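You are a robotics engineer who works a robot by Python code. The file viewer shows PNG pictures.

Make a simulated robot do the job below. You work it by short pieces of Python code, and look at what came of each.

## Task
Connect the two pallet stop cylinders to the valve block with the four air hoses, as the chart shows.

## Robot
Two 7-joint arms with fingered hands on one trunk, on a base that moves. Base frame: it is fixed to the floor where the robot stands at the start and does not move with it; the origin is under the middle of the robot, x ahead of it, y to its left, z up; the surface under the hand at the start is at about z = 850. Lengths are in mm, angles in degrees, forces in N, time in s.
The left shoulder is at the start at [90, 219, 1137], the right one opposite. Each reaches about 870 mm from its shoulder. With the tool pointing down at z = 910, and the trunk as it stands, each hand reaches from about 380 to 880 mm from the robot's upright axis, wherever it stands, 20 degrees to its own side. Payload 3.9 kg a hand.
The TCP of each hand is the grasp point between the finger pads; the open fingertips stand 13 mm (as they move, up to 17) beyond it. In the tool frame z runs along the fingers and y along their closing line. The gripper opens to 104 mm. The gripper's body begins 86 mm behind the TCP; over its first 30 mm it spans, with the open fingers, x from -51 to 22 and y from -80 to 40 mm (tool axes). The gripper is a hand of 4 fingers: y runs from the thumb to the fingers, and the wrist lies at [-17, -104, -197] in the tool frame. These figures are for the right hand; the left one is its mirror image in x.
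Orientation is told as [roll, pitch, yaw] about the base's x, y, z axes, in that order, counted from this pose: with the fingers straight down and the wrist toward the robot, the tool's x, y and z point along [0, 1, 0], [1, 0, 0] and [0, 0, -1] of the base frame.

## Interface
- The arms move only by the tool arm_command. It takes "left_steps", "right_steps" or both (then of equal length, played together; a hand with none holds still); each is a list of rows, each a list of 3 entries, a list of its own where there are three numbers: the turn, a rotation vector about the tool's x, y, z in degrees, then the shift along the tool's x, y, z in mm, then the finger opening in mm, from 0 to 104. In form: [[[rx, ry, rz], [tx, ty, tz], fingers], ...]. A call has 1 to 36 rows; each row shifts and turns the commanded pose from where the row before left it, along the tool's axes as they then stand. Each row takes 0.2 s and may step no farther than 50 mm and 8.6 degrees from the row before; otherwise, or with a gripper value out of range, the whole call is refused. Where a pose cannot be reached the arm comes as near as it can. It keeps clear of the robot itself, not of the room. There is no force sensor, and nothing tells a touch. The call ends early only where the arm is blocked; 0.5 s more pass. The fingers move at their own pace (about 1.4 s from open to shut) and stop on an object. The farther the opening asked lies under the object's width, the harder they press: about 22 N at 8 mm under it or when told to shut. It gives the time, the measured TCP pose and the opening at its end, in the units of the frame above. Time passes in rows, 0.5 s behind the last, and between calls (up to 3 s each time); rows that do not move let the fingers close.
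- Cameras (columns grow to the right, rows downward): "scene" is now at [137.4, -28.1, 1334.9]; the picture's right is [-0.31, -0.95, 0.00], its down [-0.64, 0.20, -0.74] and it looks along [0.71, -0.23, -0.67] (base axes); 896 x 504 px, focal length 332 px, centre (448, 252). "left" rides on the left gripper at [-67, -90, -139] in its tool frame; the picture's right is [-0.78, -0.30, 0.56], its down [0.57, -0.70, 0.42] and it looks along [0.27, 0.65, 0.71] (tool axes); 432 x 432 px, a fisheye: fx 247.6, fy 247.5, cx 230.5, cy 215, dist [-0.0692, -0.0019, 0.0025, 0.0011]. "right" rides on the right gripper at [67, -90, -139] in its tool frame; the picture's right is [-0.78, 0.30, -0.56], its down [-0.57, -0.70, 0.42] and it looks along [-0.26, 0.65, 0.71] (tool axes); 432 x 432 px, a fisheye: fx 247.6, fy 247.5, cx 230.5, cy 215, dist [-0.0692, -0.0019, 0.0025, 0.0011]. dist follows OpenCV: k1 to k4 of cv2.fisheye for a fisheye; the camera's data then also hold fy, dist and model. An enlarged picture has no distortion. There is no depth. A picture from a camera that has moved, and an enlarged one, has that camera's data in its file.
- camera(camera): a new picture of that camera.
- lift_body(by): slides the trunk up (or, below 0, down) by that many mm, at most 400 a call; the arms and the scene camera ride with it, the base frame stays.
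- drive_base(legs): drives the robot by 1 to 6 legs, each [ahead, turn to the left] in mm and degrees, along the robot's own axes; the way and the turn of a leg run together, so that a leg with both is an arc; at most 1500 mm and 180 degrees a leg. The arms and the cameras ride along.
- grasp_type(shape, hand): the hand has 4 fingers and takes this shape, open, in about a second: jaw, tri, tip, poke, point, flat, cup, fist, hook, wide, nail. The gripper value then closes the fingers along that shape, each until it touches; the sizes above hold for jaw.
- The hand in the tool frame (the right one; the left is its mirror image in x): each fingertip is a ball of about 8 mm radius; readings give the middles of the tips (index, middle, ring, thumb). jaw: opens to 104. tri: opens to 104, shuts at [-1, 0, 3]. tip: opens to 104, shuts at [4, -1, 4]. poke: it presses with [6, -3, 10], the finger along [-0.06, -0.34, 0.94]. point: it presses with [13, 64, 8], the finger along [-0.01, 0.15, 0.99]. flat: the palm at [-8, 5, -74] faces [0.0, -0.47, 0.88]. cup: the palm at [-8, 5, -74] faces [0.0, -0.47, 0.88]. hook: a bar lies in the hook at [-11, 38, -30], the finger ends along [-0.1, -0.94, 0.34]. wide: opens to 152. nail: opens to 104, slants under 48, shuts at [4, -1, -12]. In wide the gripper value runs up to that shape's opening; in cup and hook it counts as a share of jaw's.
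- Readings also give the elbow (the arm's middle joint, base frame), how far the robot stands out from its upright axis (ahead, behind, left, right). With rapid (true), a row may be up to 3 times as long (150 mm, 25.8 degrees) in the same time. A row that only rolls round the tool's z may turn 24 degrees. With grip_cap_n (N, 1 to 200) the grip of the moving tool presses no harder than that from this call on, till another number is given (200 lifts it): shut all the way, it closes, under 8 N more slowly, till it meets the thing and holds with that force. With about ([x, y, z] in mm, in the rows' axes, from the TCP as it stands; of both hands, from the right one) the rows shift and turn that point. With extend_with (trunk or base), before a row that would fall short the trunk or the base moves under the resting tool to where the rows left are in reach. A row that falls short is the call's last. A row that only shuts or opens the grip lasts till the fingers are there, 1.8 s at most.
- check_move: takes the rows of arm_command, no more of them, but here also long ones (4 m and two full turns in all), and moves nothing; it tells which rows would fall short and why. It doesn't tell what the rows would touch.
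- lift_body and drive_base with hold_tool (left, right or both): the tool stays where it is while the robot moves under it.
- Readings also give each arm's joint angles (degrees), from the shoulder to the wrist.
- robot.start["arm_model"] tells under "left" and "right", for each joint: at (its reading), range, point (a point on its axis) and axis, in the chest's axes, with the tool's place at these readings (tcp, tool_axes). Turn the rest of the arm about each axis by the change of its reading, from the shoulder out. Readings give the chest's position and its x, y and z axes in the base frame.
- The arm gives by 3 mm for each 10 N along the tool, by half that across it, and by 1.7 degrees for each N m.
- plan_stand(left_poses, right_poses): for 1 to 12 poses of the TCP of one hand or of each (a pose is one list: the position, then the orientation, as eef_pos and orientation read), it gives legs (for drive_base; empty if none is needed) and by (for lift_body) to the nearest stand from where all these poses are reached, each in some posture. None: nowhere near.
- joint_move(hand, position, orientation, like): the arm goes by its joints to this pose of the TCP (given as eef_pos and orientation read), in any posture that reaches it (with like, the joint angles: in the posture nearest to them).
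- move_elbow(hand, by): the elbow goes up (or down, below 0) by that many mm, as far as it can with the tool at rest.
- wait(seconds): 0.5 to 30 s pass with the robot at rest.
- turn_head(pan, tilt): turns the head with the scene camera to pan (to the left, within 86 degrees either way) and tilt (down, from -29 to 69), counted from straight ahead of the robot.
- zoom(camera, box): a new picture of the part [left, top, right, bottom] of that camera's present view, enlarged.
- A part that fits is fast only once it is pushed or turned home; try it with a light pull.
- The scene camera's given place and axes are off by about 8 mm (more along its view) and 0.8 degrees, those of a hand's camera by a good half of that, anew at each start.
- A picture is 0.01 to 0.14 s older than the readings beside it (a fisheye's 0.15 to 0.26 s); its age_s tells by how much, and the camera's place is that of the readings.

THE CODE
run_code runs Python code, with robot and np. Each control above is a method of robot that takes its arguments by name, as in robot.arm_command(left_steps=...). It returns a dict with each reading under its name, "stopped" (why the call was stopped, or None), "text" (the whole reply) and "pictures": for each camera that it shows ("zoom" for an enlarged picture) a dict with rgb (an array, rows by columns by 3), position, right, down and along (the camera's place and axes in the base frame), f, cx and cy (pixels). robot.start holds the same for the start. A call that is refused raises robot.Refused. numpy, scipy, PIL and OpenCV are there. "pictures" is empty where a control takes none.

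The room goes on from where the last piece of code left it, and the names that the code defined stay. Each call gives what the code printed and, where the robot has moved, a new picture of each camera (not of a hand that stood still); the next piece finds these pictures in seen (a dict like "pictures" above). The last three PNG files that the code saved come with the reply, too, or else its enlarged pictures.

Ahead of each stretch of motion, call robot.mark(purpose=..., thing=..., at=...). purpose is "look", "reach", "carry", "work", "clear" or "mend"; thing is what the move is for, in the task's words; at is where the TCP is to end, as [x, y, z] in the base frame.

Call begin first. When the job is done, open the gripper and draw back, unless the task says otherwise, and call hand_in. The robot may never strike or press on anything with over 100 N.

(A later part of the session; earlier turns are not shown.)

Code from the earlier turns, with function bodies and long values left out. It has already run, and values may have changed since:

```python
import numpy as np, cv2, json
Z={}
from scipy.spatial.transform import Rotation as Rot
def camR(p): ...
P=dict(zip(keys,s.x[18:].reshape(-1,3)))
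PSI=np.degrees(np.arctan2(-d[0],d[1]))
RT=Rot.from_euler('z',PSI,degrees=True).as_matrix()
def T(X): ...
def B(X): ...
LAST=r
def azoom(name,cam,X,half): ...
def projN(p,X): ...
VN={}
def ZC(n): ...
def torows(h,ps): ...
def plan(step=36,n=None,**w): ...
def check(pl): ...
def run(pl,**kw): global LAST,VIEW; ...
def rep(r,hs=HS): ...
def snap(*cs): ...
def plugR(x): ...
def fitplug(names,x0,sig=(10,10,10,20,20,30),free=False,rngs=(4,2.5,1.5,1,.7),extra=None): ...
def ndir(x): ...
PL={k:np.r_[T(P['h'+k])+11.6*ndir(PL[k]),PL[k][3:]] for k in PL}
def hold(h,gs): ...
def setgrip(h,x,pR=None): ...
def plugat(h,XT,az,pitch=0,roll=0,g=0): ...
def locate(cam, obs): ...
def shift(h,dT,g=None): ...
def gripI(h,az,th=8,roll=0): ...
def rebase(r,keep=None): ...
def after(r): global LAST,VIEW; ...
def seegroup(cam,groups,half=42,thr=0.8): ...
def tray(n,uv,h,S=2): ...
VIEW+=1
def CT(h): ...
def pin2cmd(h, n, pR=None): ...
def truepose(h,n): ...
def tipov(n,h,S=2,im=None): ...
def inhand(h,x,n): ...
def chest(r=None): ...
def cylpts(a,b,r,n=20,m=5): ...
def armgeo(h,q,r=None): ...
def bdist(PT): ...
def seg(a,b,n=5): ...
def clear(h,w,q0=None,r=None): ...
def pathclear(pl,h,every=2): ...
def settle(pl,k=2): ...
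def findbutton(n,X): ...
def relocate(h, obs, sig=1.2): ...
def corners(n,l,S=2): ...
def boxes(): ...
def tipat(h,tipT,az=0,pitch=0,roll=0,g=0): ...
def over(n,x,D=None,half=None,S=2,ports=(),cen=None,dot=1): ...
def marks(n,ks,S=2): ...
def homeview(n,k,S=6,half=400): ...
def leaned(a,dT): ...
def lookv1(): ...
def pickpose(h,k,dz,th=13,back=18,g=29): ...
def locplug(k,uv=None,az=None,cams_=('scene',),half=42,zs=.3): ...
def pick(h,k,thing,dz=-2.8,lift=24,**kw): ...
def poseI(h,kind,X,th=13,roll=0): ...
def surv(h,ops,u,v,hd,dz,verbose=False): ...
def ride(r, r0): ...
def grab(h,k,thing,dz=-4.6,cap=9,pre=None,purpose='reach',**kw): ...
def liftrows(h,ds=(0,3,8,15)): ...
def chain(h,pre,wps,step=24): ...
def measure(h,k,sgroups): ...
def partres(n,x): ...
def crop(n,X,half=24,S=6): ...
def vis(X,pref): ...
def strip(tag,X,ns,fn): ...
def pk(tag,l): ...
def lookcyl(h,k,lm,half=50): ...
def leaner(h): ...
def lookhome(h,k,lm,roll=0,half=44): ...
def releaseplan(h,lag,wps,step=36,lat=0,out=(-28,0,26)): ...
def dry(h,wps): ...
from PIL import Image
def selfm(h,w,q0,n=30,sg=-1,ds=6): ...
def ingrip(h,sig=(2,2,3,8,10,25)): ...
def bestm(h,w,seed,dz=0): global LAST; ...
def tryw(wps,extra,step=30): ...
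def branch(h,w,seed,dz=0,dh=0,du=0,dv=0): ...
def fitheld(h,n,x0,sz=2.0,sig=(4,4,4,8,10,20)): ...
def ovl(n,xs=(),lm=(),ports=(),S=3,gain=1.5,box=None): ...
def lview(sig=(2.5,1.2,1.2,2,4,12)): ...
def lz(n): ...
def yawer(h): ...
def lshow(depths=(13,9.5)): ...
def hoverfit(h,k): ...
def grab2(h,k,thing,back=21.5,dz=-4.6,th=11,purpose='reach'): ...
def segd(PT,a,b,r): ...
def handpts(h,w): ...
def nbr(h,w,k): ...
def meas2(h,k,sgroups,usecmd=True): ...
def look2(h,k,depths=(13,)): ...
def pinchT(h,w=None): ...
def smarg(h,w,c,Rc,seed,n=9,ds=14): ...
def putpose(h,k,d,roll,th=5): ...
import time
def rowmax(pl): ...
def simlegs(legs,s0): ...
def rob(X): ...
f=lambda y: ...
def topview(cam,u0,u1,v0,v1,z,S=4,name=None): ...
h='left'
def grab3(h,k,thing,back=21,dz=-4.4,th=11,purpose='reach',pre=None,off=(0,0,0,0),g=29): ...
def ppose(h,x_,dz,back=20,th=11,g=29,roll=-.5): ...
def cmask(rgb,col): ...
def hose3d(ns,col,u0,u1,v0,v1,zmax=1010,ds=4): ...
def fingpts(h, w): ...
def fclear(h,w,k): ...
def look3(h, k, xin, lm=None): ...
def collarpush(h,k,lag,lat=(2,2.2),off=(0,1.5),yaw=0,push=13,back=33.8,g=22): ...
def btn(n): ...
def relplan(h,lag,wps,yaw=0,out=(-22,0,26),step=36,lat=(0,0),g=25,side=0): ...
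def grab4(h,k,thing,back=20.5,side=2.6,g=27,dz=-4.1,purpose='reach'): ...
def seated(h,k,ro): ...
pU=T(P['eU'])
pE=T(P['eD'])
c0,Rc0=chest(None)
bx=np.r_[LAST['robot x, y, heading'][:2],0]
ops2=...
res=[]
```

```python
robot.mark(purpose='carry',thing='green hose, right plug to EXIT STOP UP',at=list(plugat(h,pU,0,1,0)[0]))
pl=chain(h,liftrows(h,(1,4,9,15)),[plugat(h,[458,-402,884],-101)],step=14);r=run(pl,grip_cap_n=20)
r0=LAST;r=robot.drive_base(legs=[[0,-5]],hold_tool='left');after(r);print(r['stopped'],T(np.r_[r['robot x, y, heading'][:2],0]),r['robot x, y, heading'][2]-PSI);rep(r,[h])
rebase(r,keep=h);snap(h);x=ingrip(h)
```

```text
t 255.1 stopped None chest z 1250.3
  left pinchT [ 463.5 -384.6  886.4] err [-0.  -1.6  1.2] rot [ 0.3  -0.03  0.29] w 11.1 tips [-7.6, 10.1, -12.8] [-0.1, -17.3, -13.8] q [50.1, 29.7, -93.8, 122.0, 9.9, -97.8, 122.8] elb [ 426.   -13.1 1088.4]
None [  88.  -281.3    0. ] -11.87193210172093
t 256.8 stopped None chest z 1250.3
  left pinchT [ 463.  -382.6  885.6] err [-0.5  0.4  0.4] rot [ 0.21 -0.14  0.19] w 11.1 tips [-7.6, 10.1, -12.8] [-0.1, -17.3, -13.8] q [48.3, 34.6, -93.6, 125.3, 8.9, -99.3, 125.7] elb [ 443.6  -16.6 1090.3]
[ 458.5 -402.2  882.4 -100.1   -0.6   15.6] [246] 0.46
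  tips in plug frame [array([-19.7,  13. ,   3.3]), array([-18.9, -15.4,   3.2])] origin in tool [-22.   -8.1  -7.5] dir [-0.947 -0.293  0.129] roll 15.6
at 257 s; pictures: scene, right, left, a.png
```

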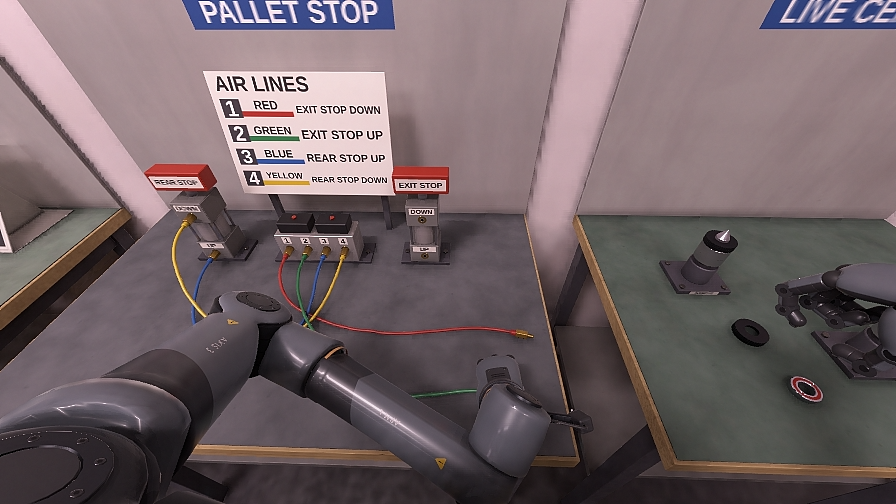

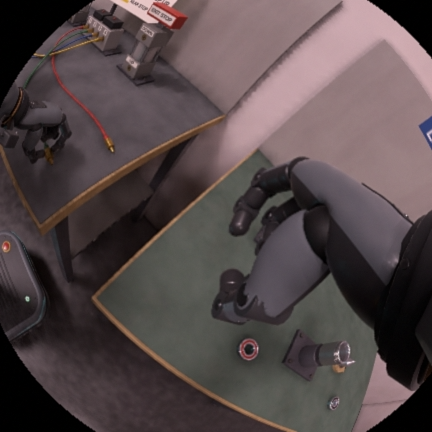

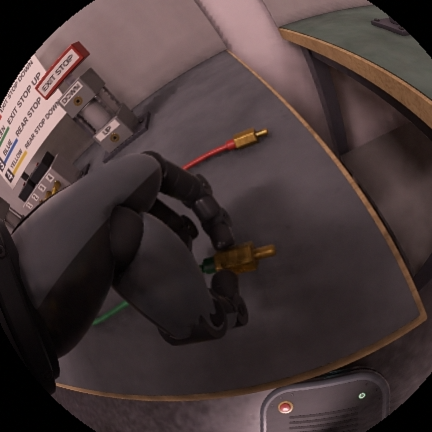

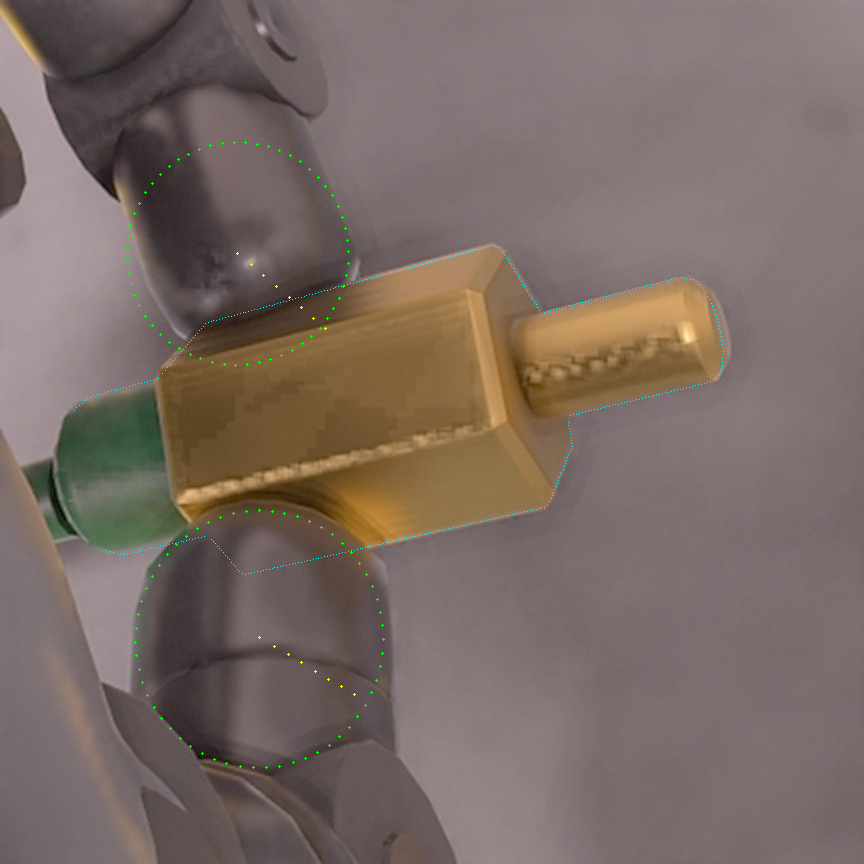

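```python
x=fitheld(h,'l%df'%VIEW,x);xg=x.copy();xg[4]=x[4]+2;setgrip(h,xg)
for mid in (([610,-310,920],-62,[730,-240,898],-24),([600,-315,920],-58,[722,-238,900],-20)):
    wps=[plugat(h,mid[0],mid[1],0,0),plugat(h,mid[2],mid[3],0,1),plugat(h,pU+[-26,0,0],0,1,1.5)]
    pl=settle(plan(step=34,left=wps));rowmax(pl);pathclear(pl,h,1)
    print(robot.check_move(left_steps=torows(h,pl[h][:-2]+[plugat(h,pU+[d,0,0],0,0,1.5) for d in (-10,5,-16,0)]))['text'][:200])
```

```text
held fit [ 457.3 -402.7  884.6  -99.8   -0.2   12.7] [241] 0.47
  tips in plug frame [array([-20.3,  14.2,   1.2]), array([-19.6, -14.2,   1.2])] origin in tool [-22.6  -9.4  -9.7] dir [-0.95  -0.288  0.122] roll 12.7
left 23 max turn 6.8 shift 29.3
clear {'arm': (35.7, 'eup'), 'cam': (15.1, 'eup'), 'hand': (26.0, 'emid')} ik err 0 end q [  58.  -14.   30.   29.  -58. -101.  132.]
every row is in reach
left fingertips at the last pose, as now bent (base frame): [[731.0, -342.0, 886.0], [709.0, -358.0, 928.0], [690.0, -362.0, 932.0], [726.0, -369.0, 885.0]]
left 23 max turn 6.8 shift 25.2
clear {'arm': (35.7, 'eup'), 'cam': (15.1, 'eup'), 'hand': (26.0, 'emid')} ik err 0 end q [  58.  -14.   30.   29.  -58. -101.  132.]
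every row is in reach
left fingertips at the last pose, as now bent (base frame): [[732.0, -342.0, 886.0], [710.0, -358.0, 928.0], [691.0, -362.0, 932.0], [727.0, -369.0, 885.0]]
at 257 s; pictures: scene
```

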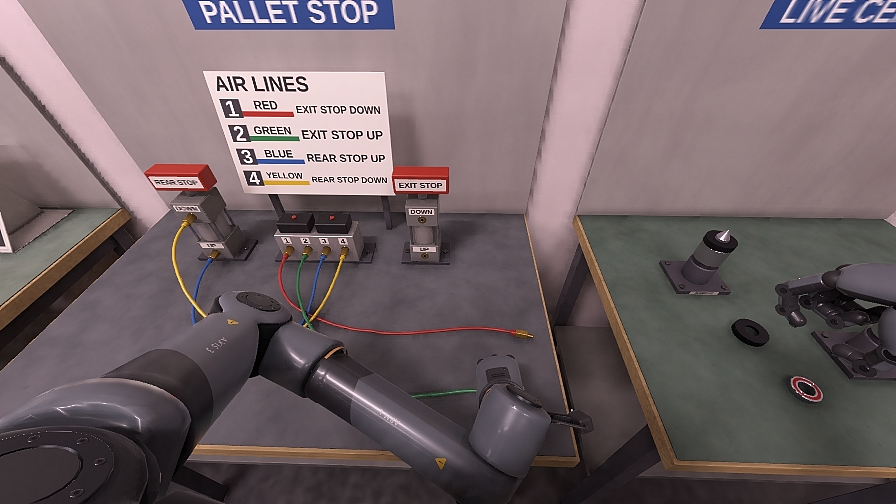

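```python
r=run(pl,grip_cap_n=20);snap(h,'scene','right')
x,n,s_=meas2(h,'eU',[['v4'],] if False else None)
m='l%dp'%VIEW;azoom(m,h,(P['boltER']+P['pERt'])/2,50)
n2='r%ds'%VIEW;azoom(n2,'right',B(x[:3]),36);c_=projN(ZC(n2),B(x[:3])).astype(int)
Image.fromarray(np.hstack([marks(m,['boltER','pERt']),ovl(n2,[(x,(0,255,255))],['boltER','pERt'],['eU'],S=6,gain=1.6,box=(c_[0]-52,c_[1]-72,c_[0]+92,c_[1]+72))])).save('b.png');print(c_)
```

```text
t 261.4 stopped None chest z 1250.0
  left pinchT [ 757.  -205.2  884.2] err [-0.9  0.6  1.7] rot [ 0.39 -0.27  0.02] w 8.7 tips [-8.2, 11.3, -11.0] [-1.3, -15.2, -13.3] q [60.9, 20.5, -66.0, 51.3, 47.5, -110.5, 160.3] elb [ 478.6 -112.2 1134.5]
hand cam [ 778.  -206.1  878.7    1.1   -0.7   16.8] [196] 0.38 tip-port [-13.5   2.6  -3. ]
  tips in plug frame [array([-19.1,  13.6,   2.9]), array([-18.8, -13.8,   3.5])] origin in tool [-22.5  -7.1  -6.8] dir [-0.956 -0.27   0.117] roll 16.8
held fit [ 778.1 -206.2  878.9    1.2   -0.7   16.6] [197] 0.61
  tips in plug frame [array([-19.2,  13.8,   2.6]), array([-18.9, -13.7,   3.2])] origin in tool [-22.6  -7.2  -7. ] dir [-0.956 -0.269  0.118] roll 16.6
tip-port [-13.4   2.5  -2.8]
l88p boltER [432.9 192.9]
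l88p pERt [121.3 332.5]
[266 274]
at 261 s; pictures: scene, left, a.png, b.png
```

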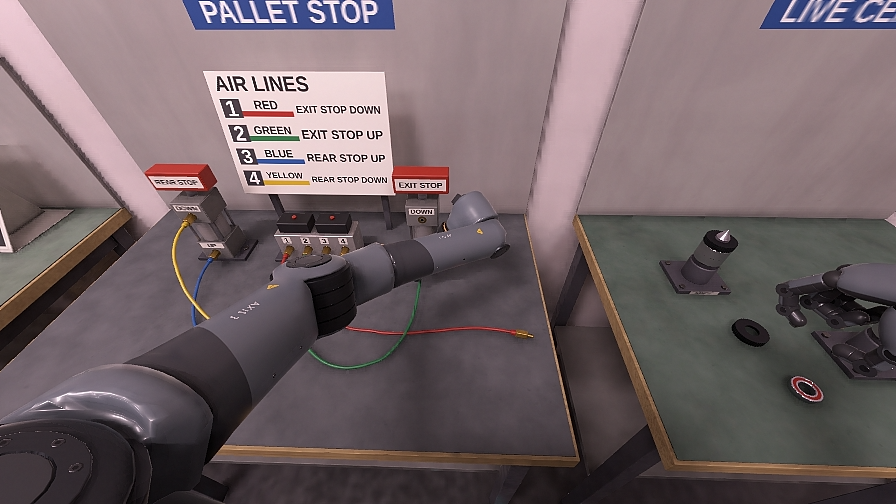

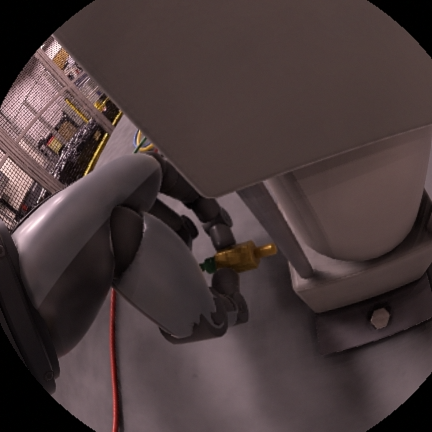

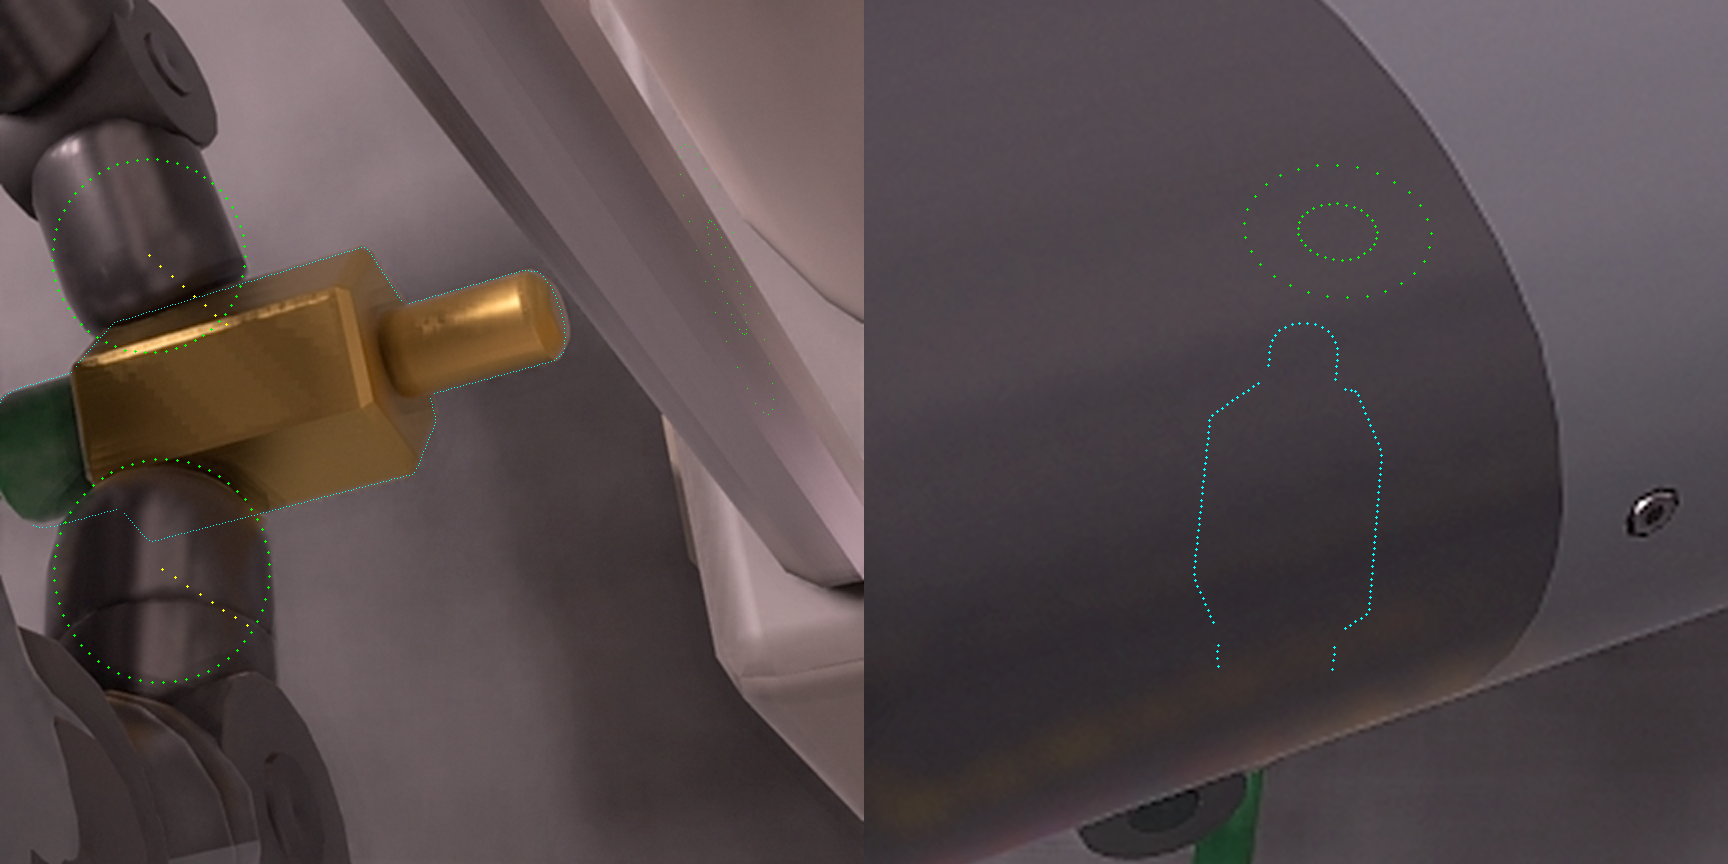

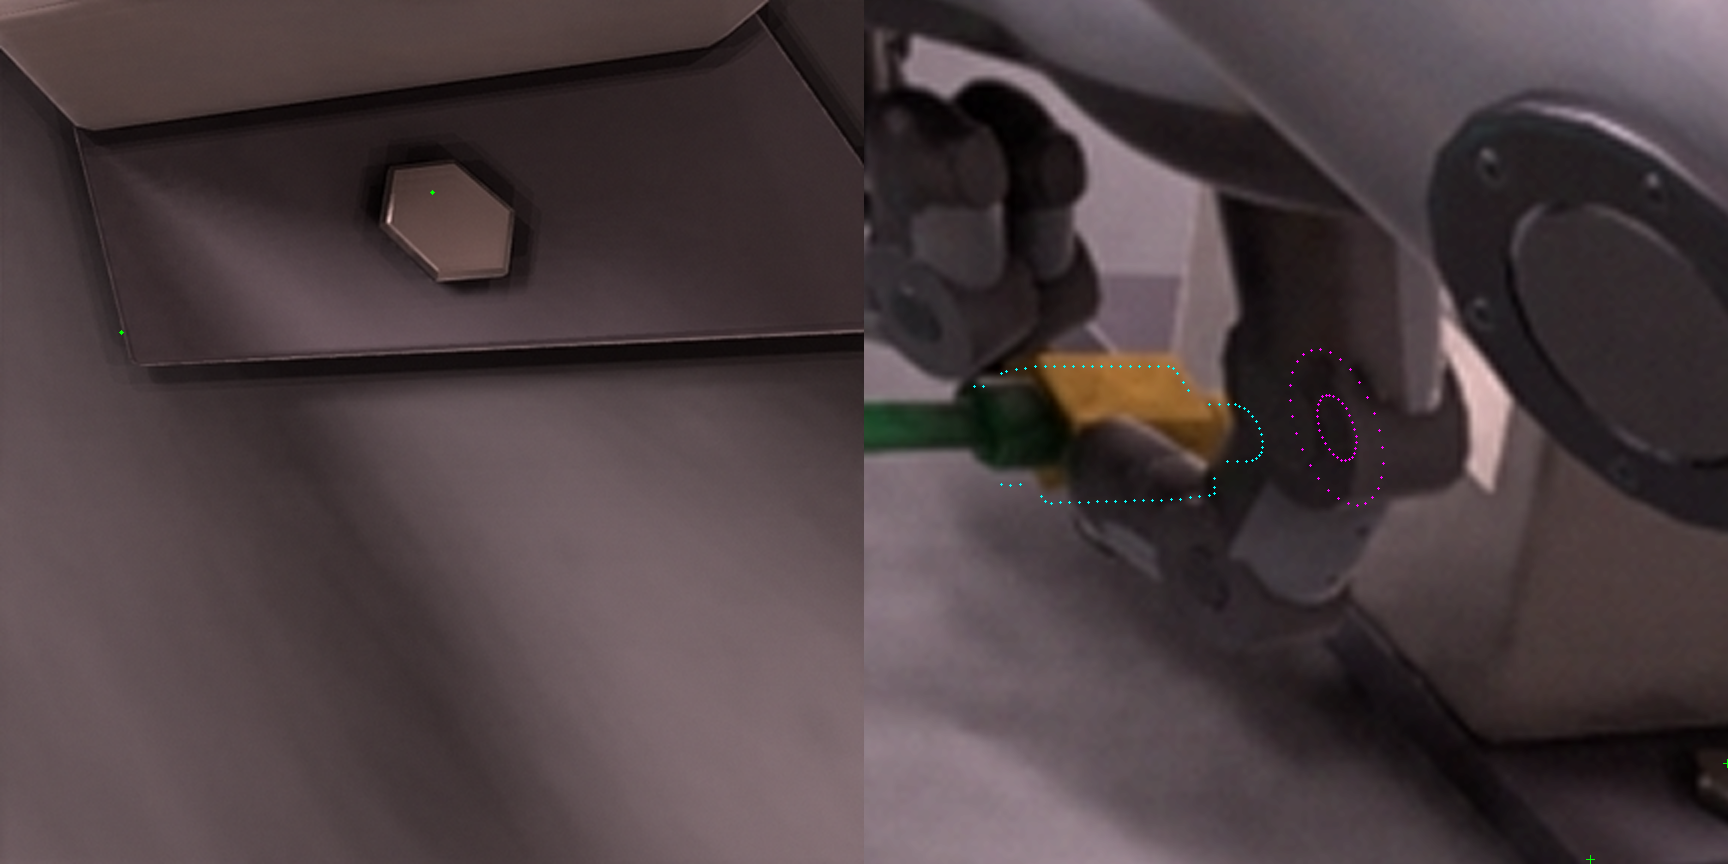

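```python
relocate(h,[(m,P['boltER'],np.array([449,219])/2),(m,P['pERt'],np.array([131,365])/2)],sig=2)
c2=projN(ZC(n2),(P['boltER']+P['pERt'])/2).astype(int);print(c2,[projN(ZC(n2),P[k]) for k in ('boltER','pERt')])
bx_=(c2[0]-50,c2[1]-40,min(432,c2[0]+50),min(432,c2[1]+40));Image.fromarray(ovl(n2,[],['boltER','pERt'],['eU'],S=12,gain=1.9,box=bx_)).save('a.png');print(bx_)
```

```text
shift T [-0.3  2.9 -0.2] res [ 0.   0.5 -0.1 -0.8]
[346 337] [array([357.8, 329.2]), array([335.1, 345.3])]
(np.int64(296), np.int64(297), np.int64(396), np.int64(377))
at 261 s; pictures: a.png
```

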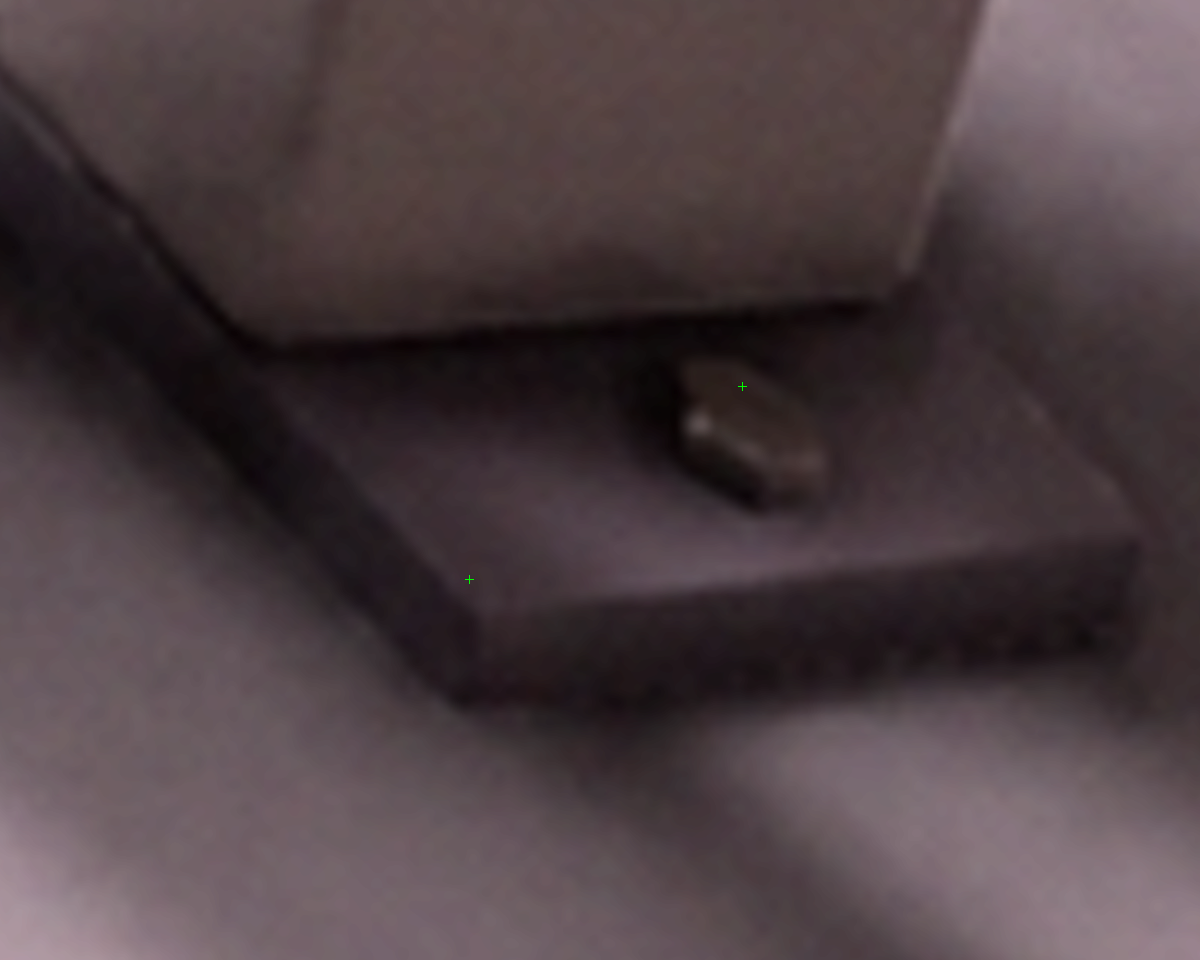

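```python
locate('right',[(n2,P['boltER'],np.array([296+752/12,297+410/12])),(n2,P['pERt'],np.array([296+483/12,297+613/12]))])
xc=x.copy();key=(h,VIEW);v0=VN[key].copy()
for dz in (0.5,1.7):
    VN[key]=v0.copy();VN[key][:3]+=camR(Z[n]).T@B([0,0,dz])
    y=xc+[-.3,2.9,dz,0,0,0];xj,_,ne,e=fitplug([n,n2],y,sig=(3,3,3,4,4,15),rngs=(2.5,1.5,1,.7));print(dz,xj,ne,round(e,2),'tip-port',xj[:3]+13*ndir(xj)-pU);inhand(h,xj,n)
Image.fromarray(np.hstack([over(n,xj,half=432),ovl(n2,[(xj,(0,255,255))],[],['eU'],S=12,gain=1.6,box=(c_[0]-42,c_[1]-36,c_[0]+36,c_[1]+36))])).save('a.png')
```

```text
VN ('right', 88) [-0.24 -0.78 -0.56  0.06 -0.04  0.02] res [ 0.3  0.9 -0.4 -1.1]
0.5 [ 777.8 -203.2  879.1    1.1   -0.4   16.8] [197, 4] 0.36 tip-port [-13.7   5.4  -2.5]
  tips in plug frame [array([-19.2,  13.7,   2.8]), array([-18.9, -13.8,   3.4])] origin in tool [-22.5  -7.2  -6.9] dir [-0.956 -0.271  0.113] roll 16.8
1.7 [ 778.2 -203.9  881.5    1.6   -1.6   14.4] [194, 21] 0.41 tip-port [-13.3   4.9  -0.4]
  tips in plug frame [array([-19.5,  14.5,   1.3]), array([-19.4, -13. ,   1.9])] origin in tool [-22.9  -7.8  -8. ] dir [-0.956 -0.263  0.134] roll 14.4
at 261 s; pictures: a.png
```

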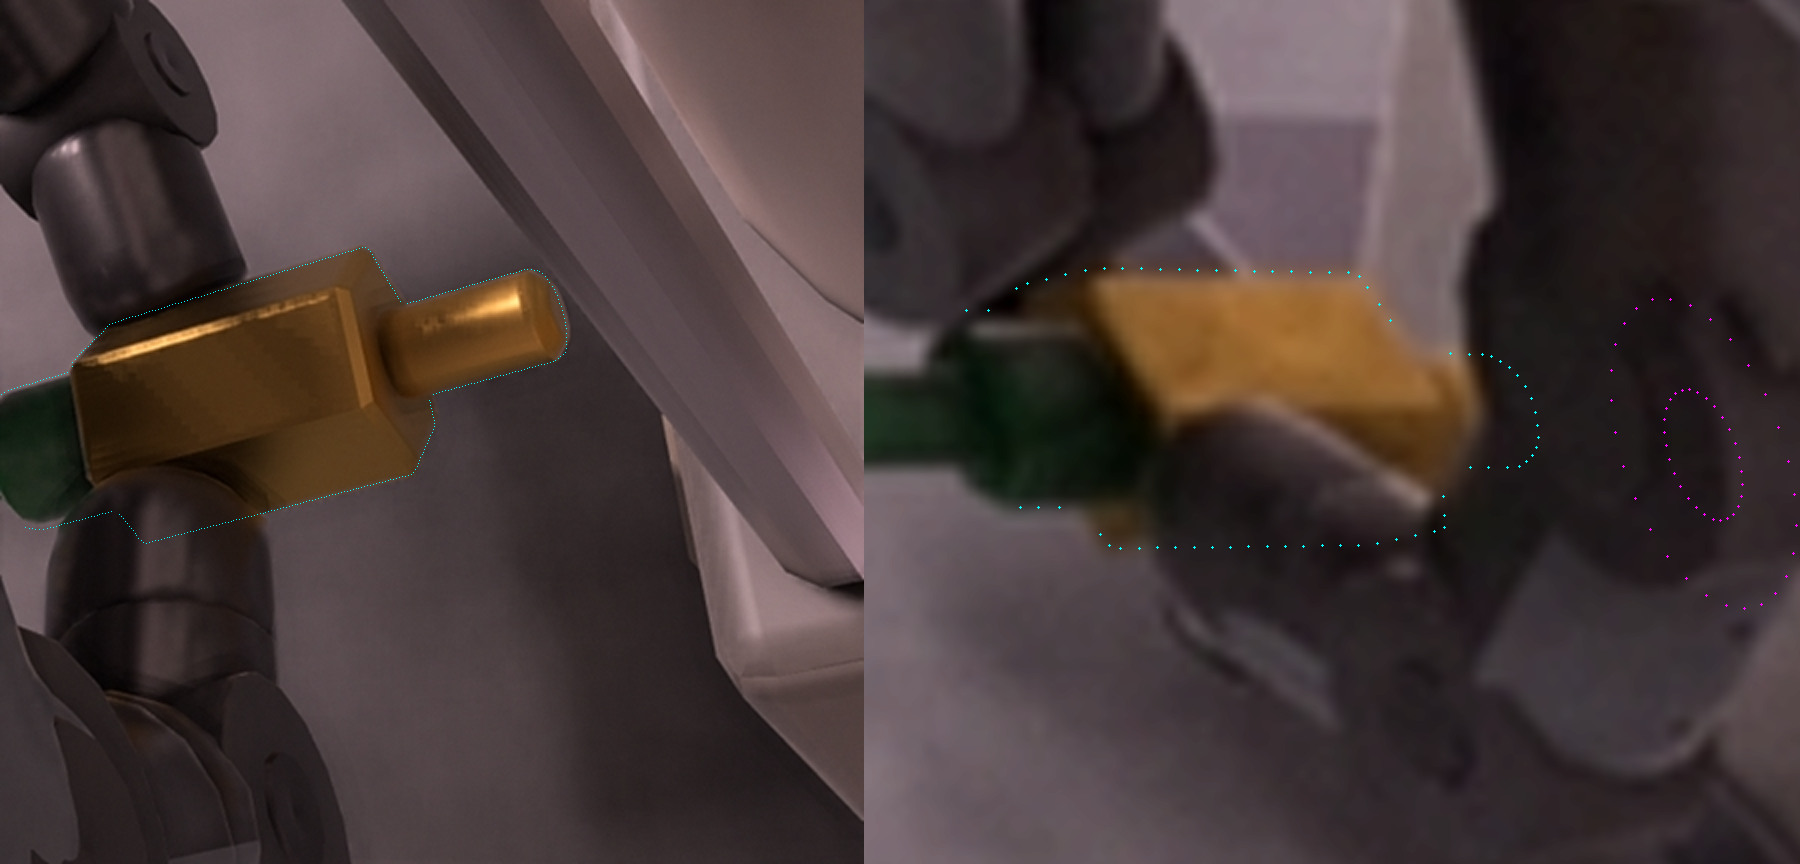

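```python
pp,RR=truepose(h,n);XINU=(RR.T@(B(xj[:3])-pp),RR.T@plugR(np.r_[xj[:5],0]),xj[5])
xx=xj.copy();xx[4]=-1;xx[2]-=.1;setgrip(h,xx)
ws=[tipat(h,pU+d,a_,pt,0) for d,a_,pt in (([-11.5,3,-.2],1.3,-1),([-9,.8,0],1,-1),([-6.5,-.4,.1],.7,-.8),([-3.5,-.6,.1],.5,-.6),([-.5,-.6,.1],.3,-.5),([2,-.6,.1],.3,-.5),([4.5,-.7,.1],.3,-.5),([7,-1,.1],.3,-.5))]
pl=settle({h:ws});check(pl);print(clear(h,ws[-1])[2:])
robot.mark(purpose='work',thing='push the green plug into EXIT STOP UP',at=list(plugat(h,pU,0,0,0)[0]))
r=run(pl,grip_cap_n=20);snap(h,'right')
def look4(h,k,xin):
    p=T(P[k]);n='%s%df'%(h[0],VIEW);azoom(n,h,B(p+[-22,0,0]),50);m='l%dp'%VIEW;azoom(m,h,(P['boltER']+P['pERt'])/2,50)
    pp,RR=truepose(h,n);o,Rr,ro=xin;e=Rot.from_matrix(RT.T@RR@Rr).as_euler('ZYX',degrees=True);xi=np.r_[T(pp+RR@o),e[0],-e[1],e[2]+ro];print('in-hand tip-port by reading',xi[:3]+13*ndir(xi)-p)
    a=tipov(n,h,im=ovl(n,[(xi,(255,0,0)),(np.r_[p,0,0,xi[5]],(0,255,255))],S=2,gain=1.2))
    n2='r%ds'%VIEW;azoom(n2,'right',B(p+[-15,0,0]),36);VN[('right',VIEW)]=VN[('right',88)];c_=np.clip(projN(ZC(n2),B(p+[-15,0,0])).astype(int),44,388)
    b=ovl(n2,[(np.r_[p,0,0,xi[5]],(0,255,255))],[],[k],S=10,gain=1.6,box=(c_[0]-43,c_[1]-43,c_[0]+44,c_[1]+44))[:864,:864]
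    Image.fromarray(np.hstack([a,b])).save('a.png');Image.fromarray(marks(m,['boltER','pERt'])[:500]).save('b.png')
look4(h,'eU',XINU)
```

```text
every row is in reach
left fingertips at the last pose, as now bent (base frame): [[726.0, -345.0, 884.0], [702.0, -361.0, 927.0], [682.0, -365.0, 931.0], [721.0, -372.0, 884.0]]
('arm', (23.3, 'eup'), 'cam', (21.8, 'eup'), 'hand', (11.3, 'elo'))
t 263.5 stopped None chest z 1250.8
  left pinchT [ 773.8 -209.6  884. ] err [-4.4  1.2  1.3] rot [ 0.27 -0.12  0.42] w 8.1 tips [-7.9, 9.9, -10.7] [0.8, -14.0, -14.4] q [64.6, 15.3, -68.2, 39.6, 48.0, -105.9, 155.8] elb [ 475.3 -140.4 1142.4]
in-hand tip-port by reading [ 1.8 -1.7 -0.8]
l89p boltER [487.7 220. ]
l89p pERt [160.2 381.8]
at 264 s; pictures: scene, left, a.png, b.png
```

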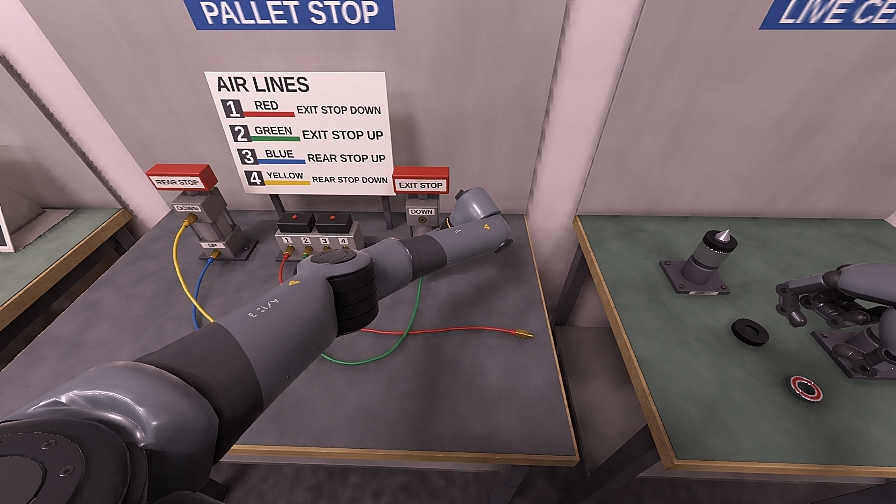

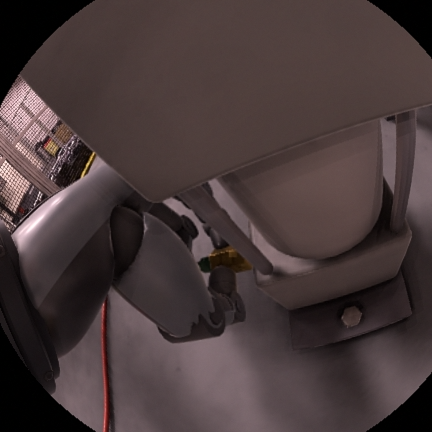

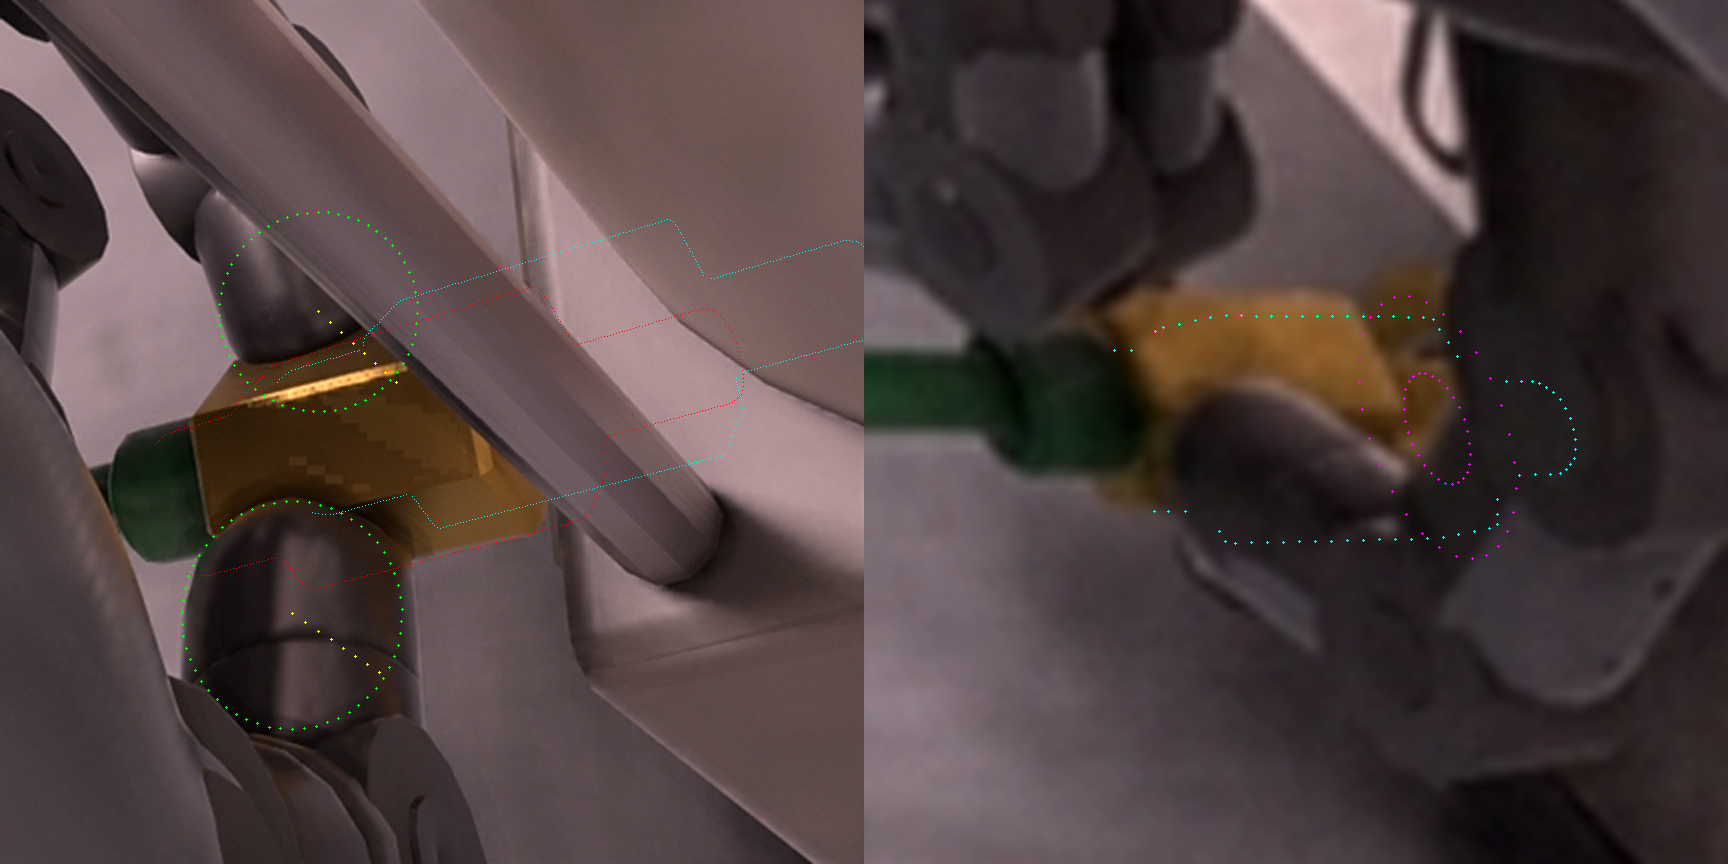

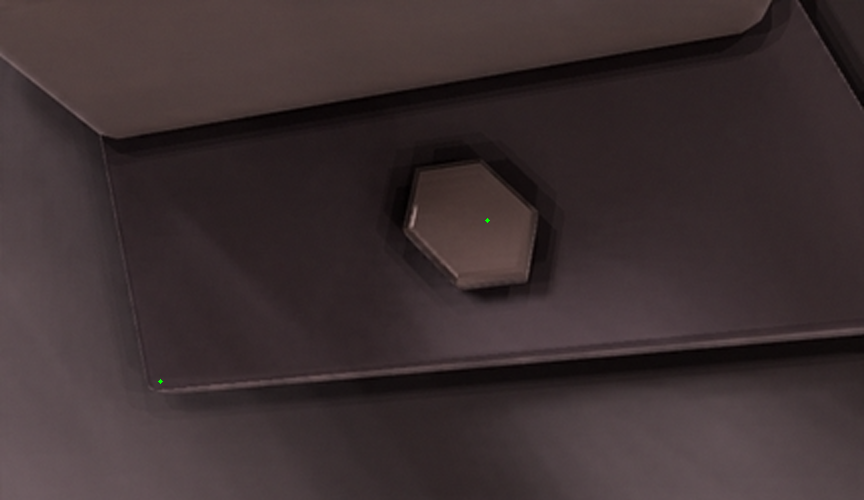

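```python
n='l%df'%VIEW;m='l%dp'%VIEW;n2='r%ds'%VIEW
VN[(h,VIEW)]=np.zeros(6);relocate(h,[(m,P['boltER'],np.array([471,223])/2),(m,P['pERt'],np.array([151,387])/2)],sig=1.5)
def regto(n,ref,box,srch=10):
    # register zoom n of a resting camera on zoom ref by a patch of the fixed scene
    g=lambda k:cv2.GaussianBlur(cv2.cvtColor(Z[k]['rgb'],cv2.COLOR_RGB2GRAY).astype(np.float32),(0,0),.8)
    cr=ZC(ref);cn=ZC(n);X=box[0];r_=box[1];a=np.round(projN(cr,X)).astype(int);b=np.round(projN(cn,X)).astype(int);fa=projN(cr,X)-a
    tpl=g(ref)[a[1]-r_:a[1]+r_,a[0]-r_:a[0]+r_];win=g(n)[b[1]-r_-srch:b[1]+r_+srch,b[0]-r_-srch:b[0]+r_+srch]
    sc=cv2.matchTemplate(win,tpl,cv2.TM_CCOEFF_NORMED);j,i=np.unravel_index(sc.argmax(),sc.shape);f=lambda a,b,c:(a-c)/(2*(a-2*b+c))
    return b+np.array([i-srch+f(*sc[j,i-1:i+2]),j-srch+f(*sc[j-1:j+2,i])])+fa,sc.max()
obs=[]
for k in ('boltER','pERt'):
    uv,s=regto(n2,'r88s',(P[k],16));print(k,uv-projN(ZC(n2),P[k]),s);obs.append((n2,P[k],uv))
locate('right',obs)
y=np.r_[pU+[-12.5,-.5,0],0,0,18];best=None
for du in (0,1.5):
  for dr in (0,10):
    o=fitplug([n,n2],y+[du,0,0,0,0,dr],sig=(3,3,3,4,4,15),rngs=(2.5,1.5,1,.7));print(o[0],o[2:],o[0][:3]+13*ndir(o[0])-pU)
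    if best is None or sum(o[2])>sum(best[2]):best=o
xj=best[0];inhand(h,xj,n);c_=projN(ZC(n2),B(pU+[-15,0,0])).astype(int)
Image.fromarray(np.hstack([ovl(n,[(xj,(0,255,255))],[],['eU'],S=2,gain=1.3),ovl(n2,[(xj,(0,255,255))],[],['eU'],S=12,gain=1.8,box=(c_[0]-42,c_[1]-36,c_[0]+36,c_[1]+36))])).save('a.png')
```

```text
shift T [1.3 0.2 0.2] res [ 0.6  0.2 -0.3 -0.4]
boltER [ 0.8 -2.1] 0.8765554
pERt [ 0.9 -3. ] 0.8582459
VN ('right', 89) [-0.71  0.31 -0.2   0.   -0.05 -0.05] res [ 0.  -0.9 -0.2  1. ]
[ 792.1 -210.7  883.     0.2   -0.8   13.6] ([79, 18], np.float64(0.6235084047623564)) [ 0.6 -2.3  1.3]
[ 792.1 -210.8  882.9   -0.5   -0.2   13.2] ([77, 16], np.float64(0.6181467290398319)) [ 0.5 -2.5  1.3]
[ 792.2 -210.7  883.    -0.    -0.6   13.4] ([79, 17], np.float64(0.6127008521209232)) [ 0.6 -2.3  1.3]
[ 792.1 -210.8  883.    -0.2   -0.4   13.3] ([79, 17], np.float64(0.6371160410497018)) [ 0.5 -2.4  1.3]
  tips in plug frame [array([-16.9,  13.6,  -0.8]), array([-19.2, -12. ,   0.9])] origin in tool [-20.5  -7.7 -10.2] dir [-0.953 -0.272  0.13 ] roll 13.6
at 264 s; pictures: a.png
```

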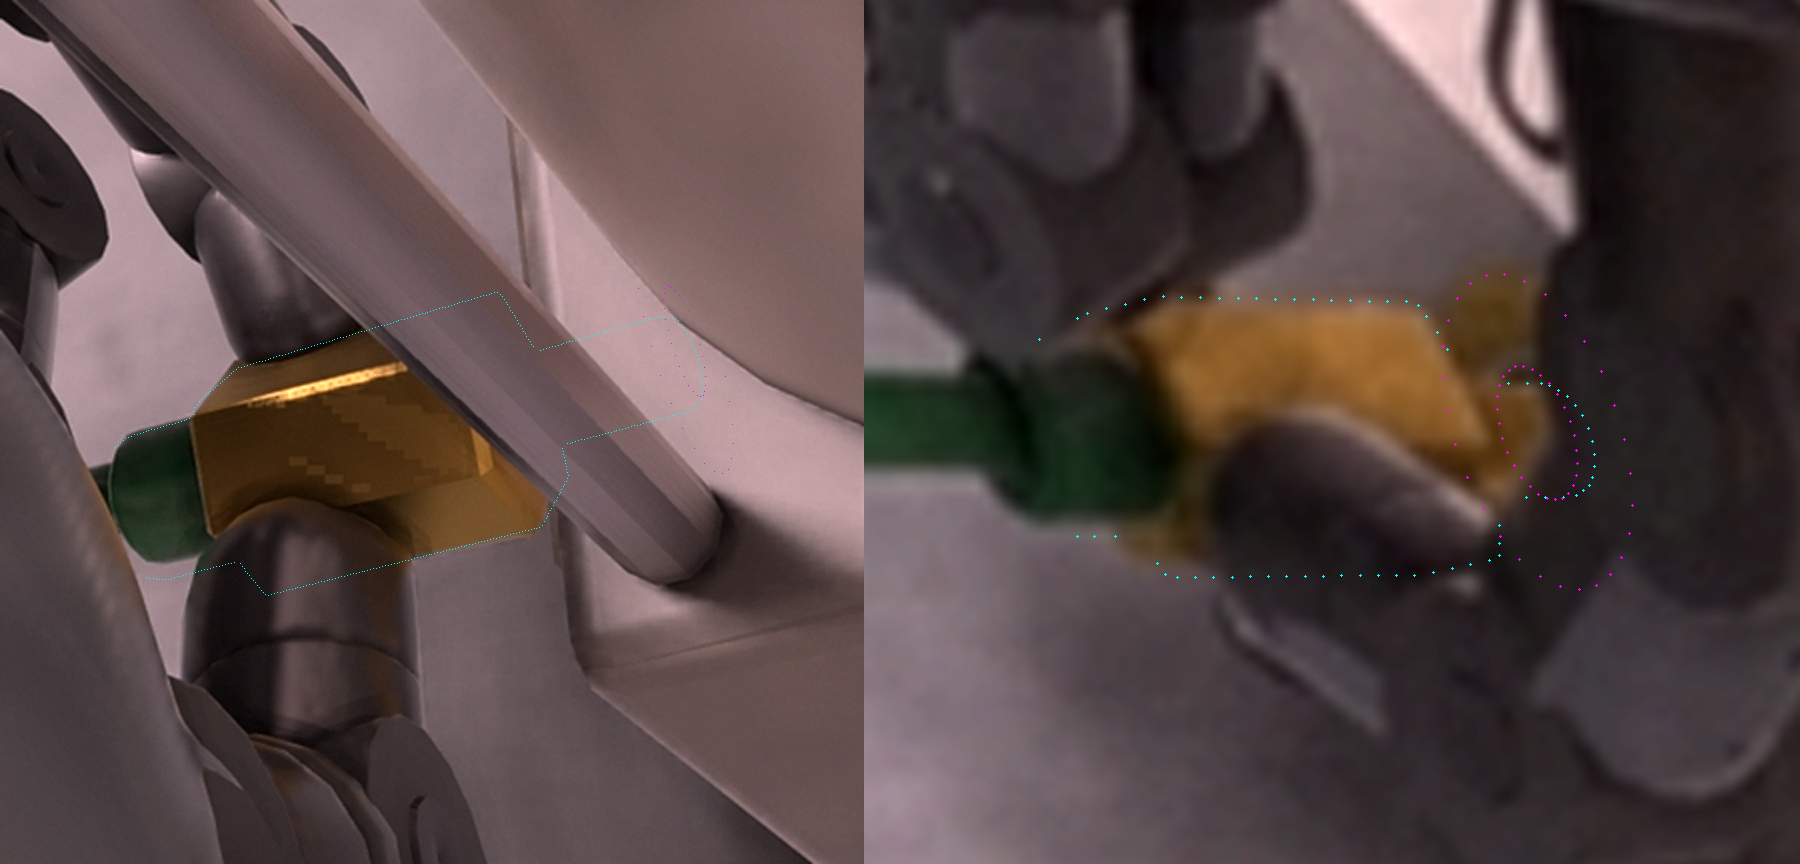

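```python
ws=[shift(h,d,0) for d in ([-2.2,.5,.2],[-2.8,1.5,.6],[-2.2,2.1,.9],[-.8,2.2,1],[1,2,1],[3,1.7,.9])]
r=run(settle({h:ws}),grip_cap_n=20);snap(h,'right')
XINU=(XINU[0]-2.7*XINU[1][:,0],XINU[1],XINU[2]);look4(h,'eU',XINU)
```

```text
t 265.6 stopped None chest z 1250.7
  left pinchT [ 776.6 -207.4  884.2] err [-4.6  1.8  0.6] rot [ 0.29 -0.22  0.21] w 7.2 tips [-7.9, 9.9, -10.7] [1.8, -12.5, -14.9] q [64.9, 14.8, -68.4, 38.2, 47.9, -105.2, 154.9] elb [ 474.8 -144.1 1141.7]
in-hand tip-port by reading [0.8 0.4 0.3]
l90p boltER [485.7 218.2]
l90p pERt [167.9 376.8]
at 266 s; pictures: scene, a.png, b.png
```

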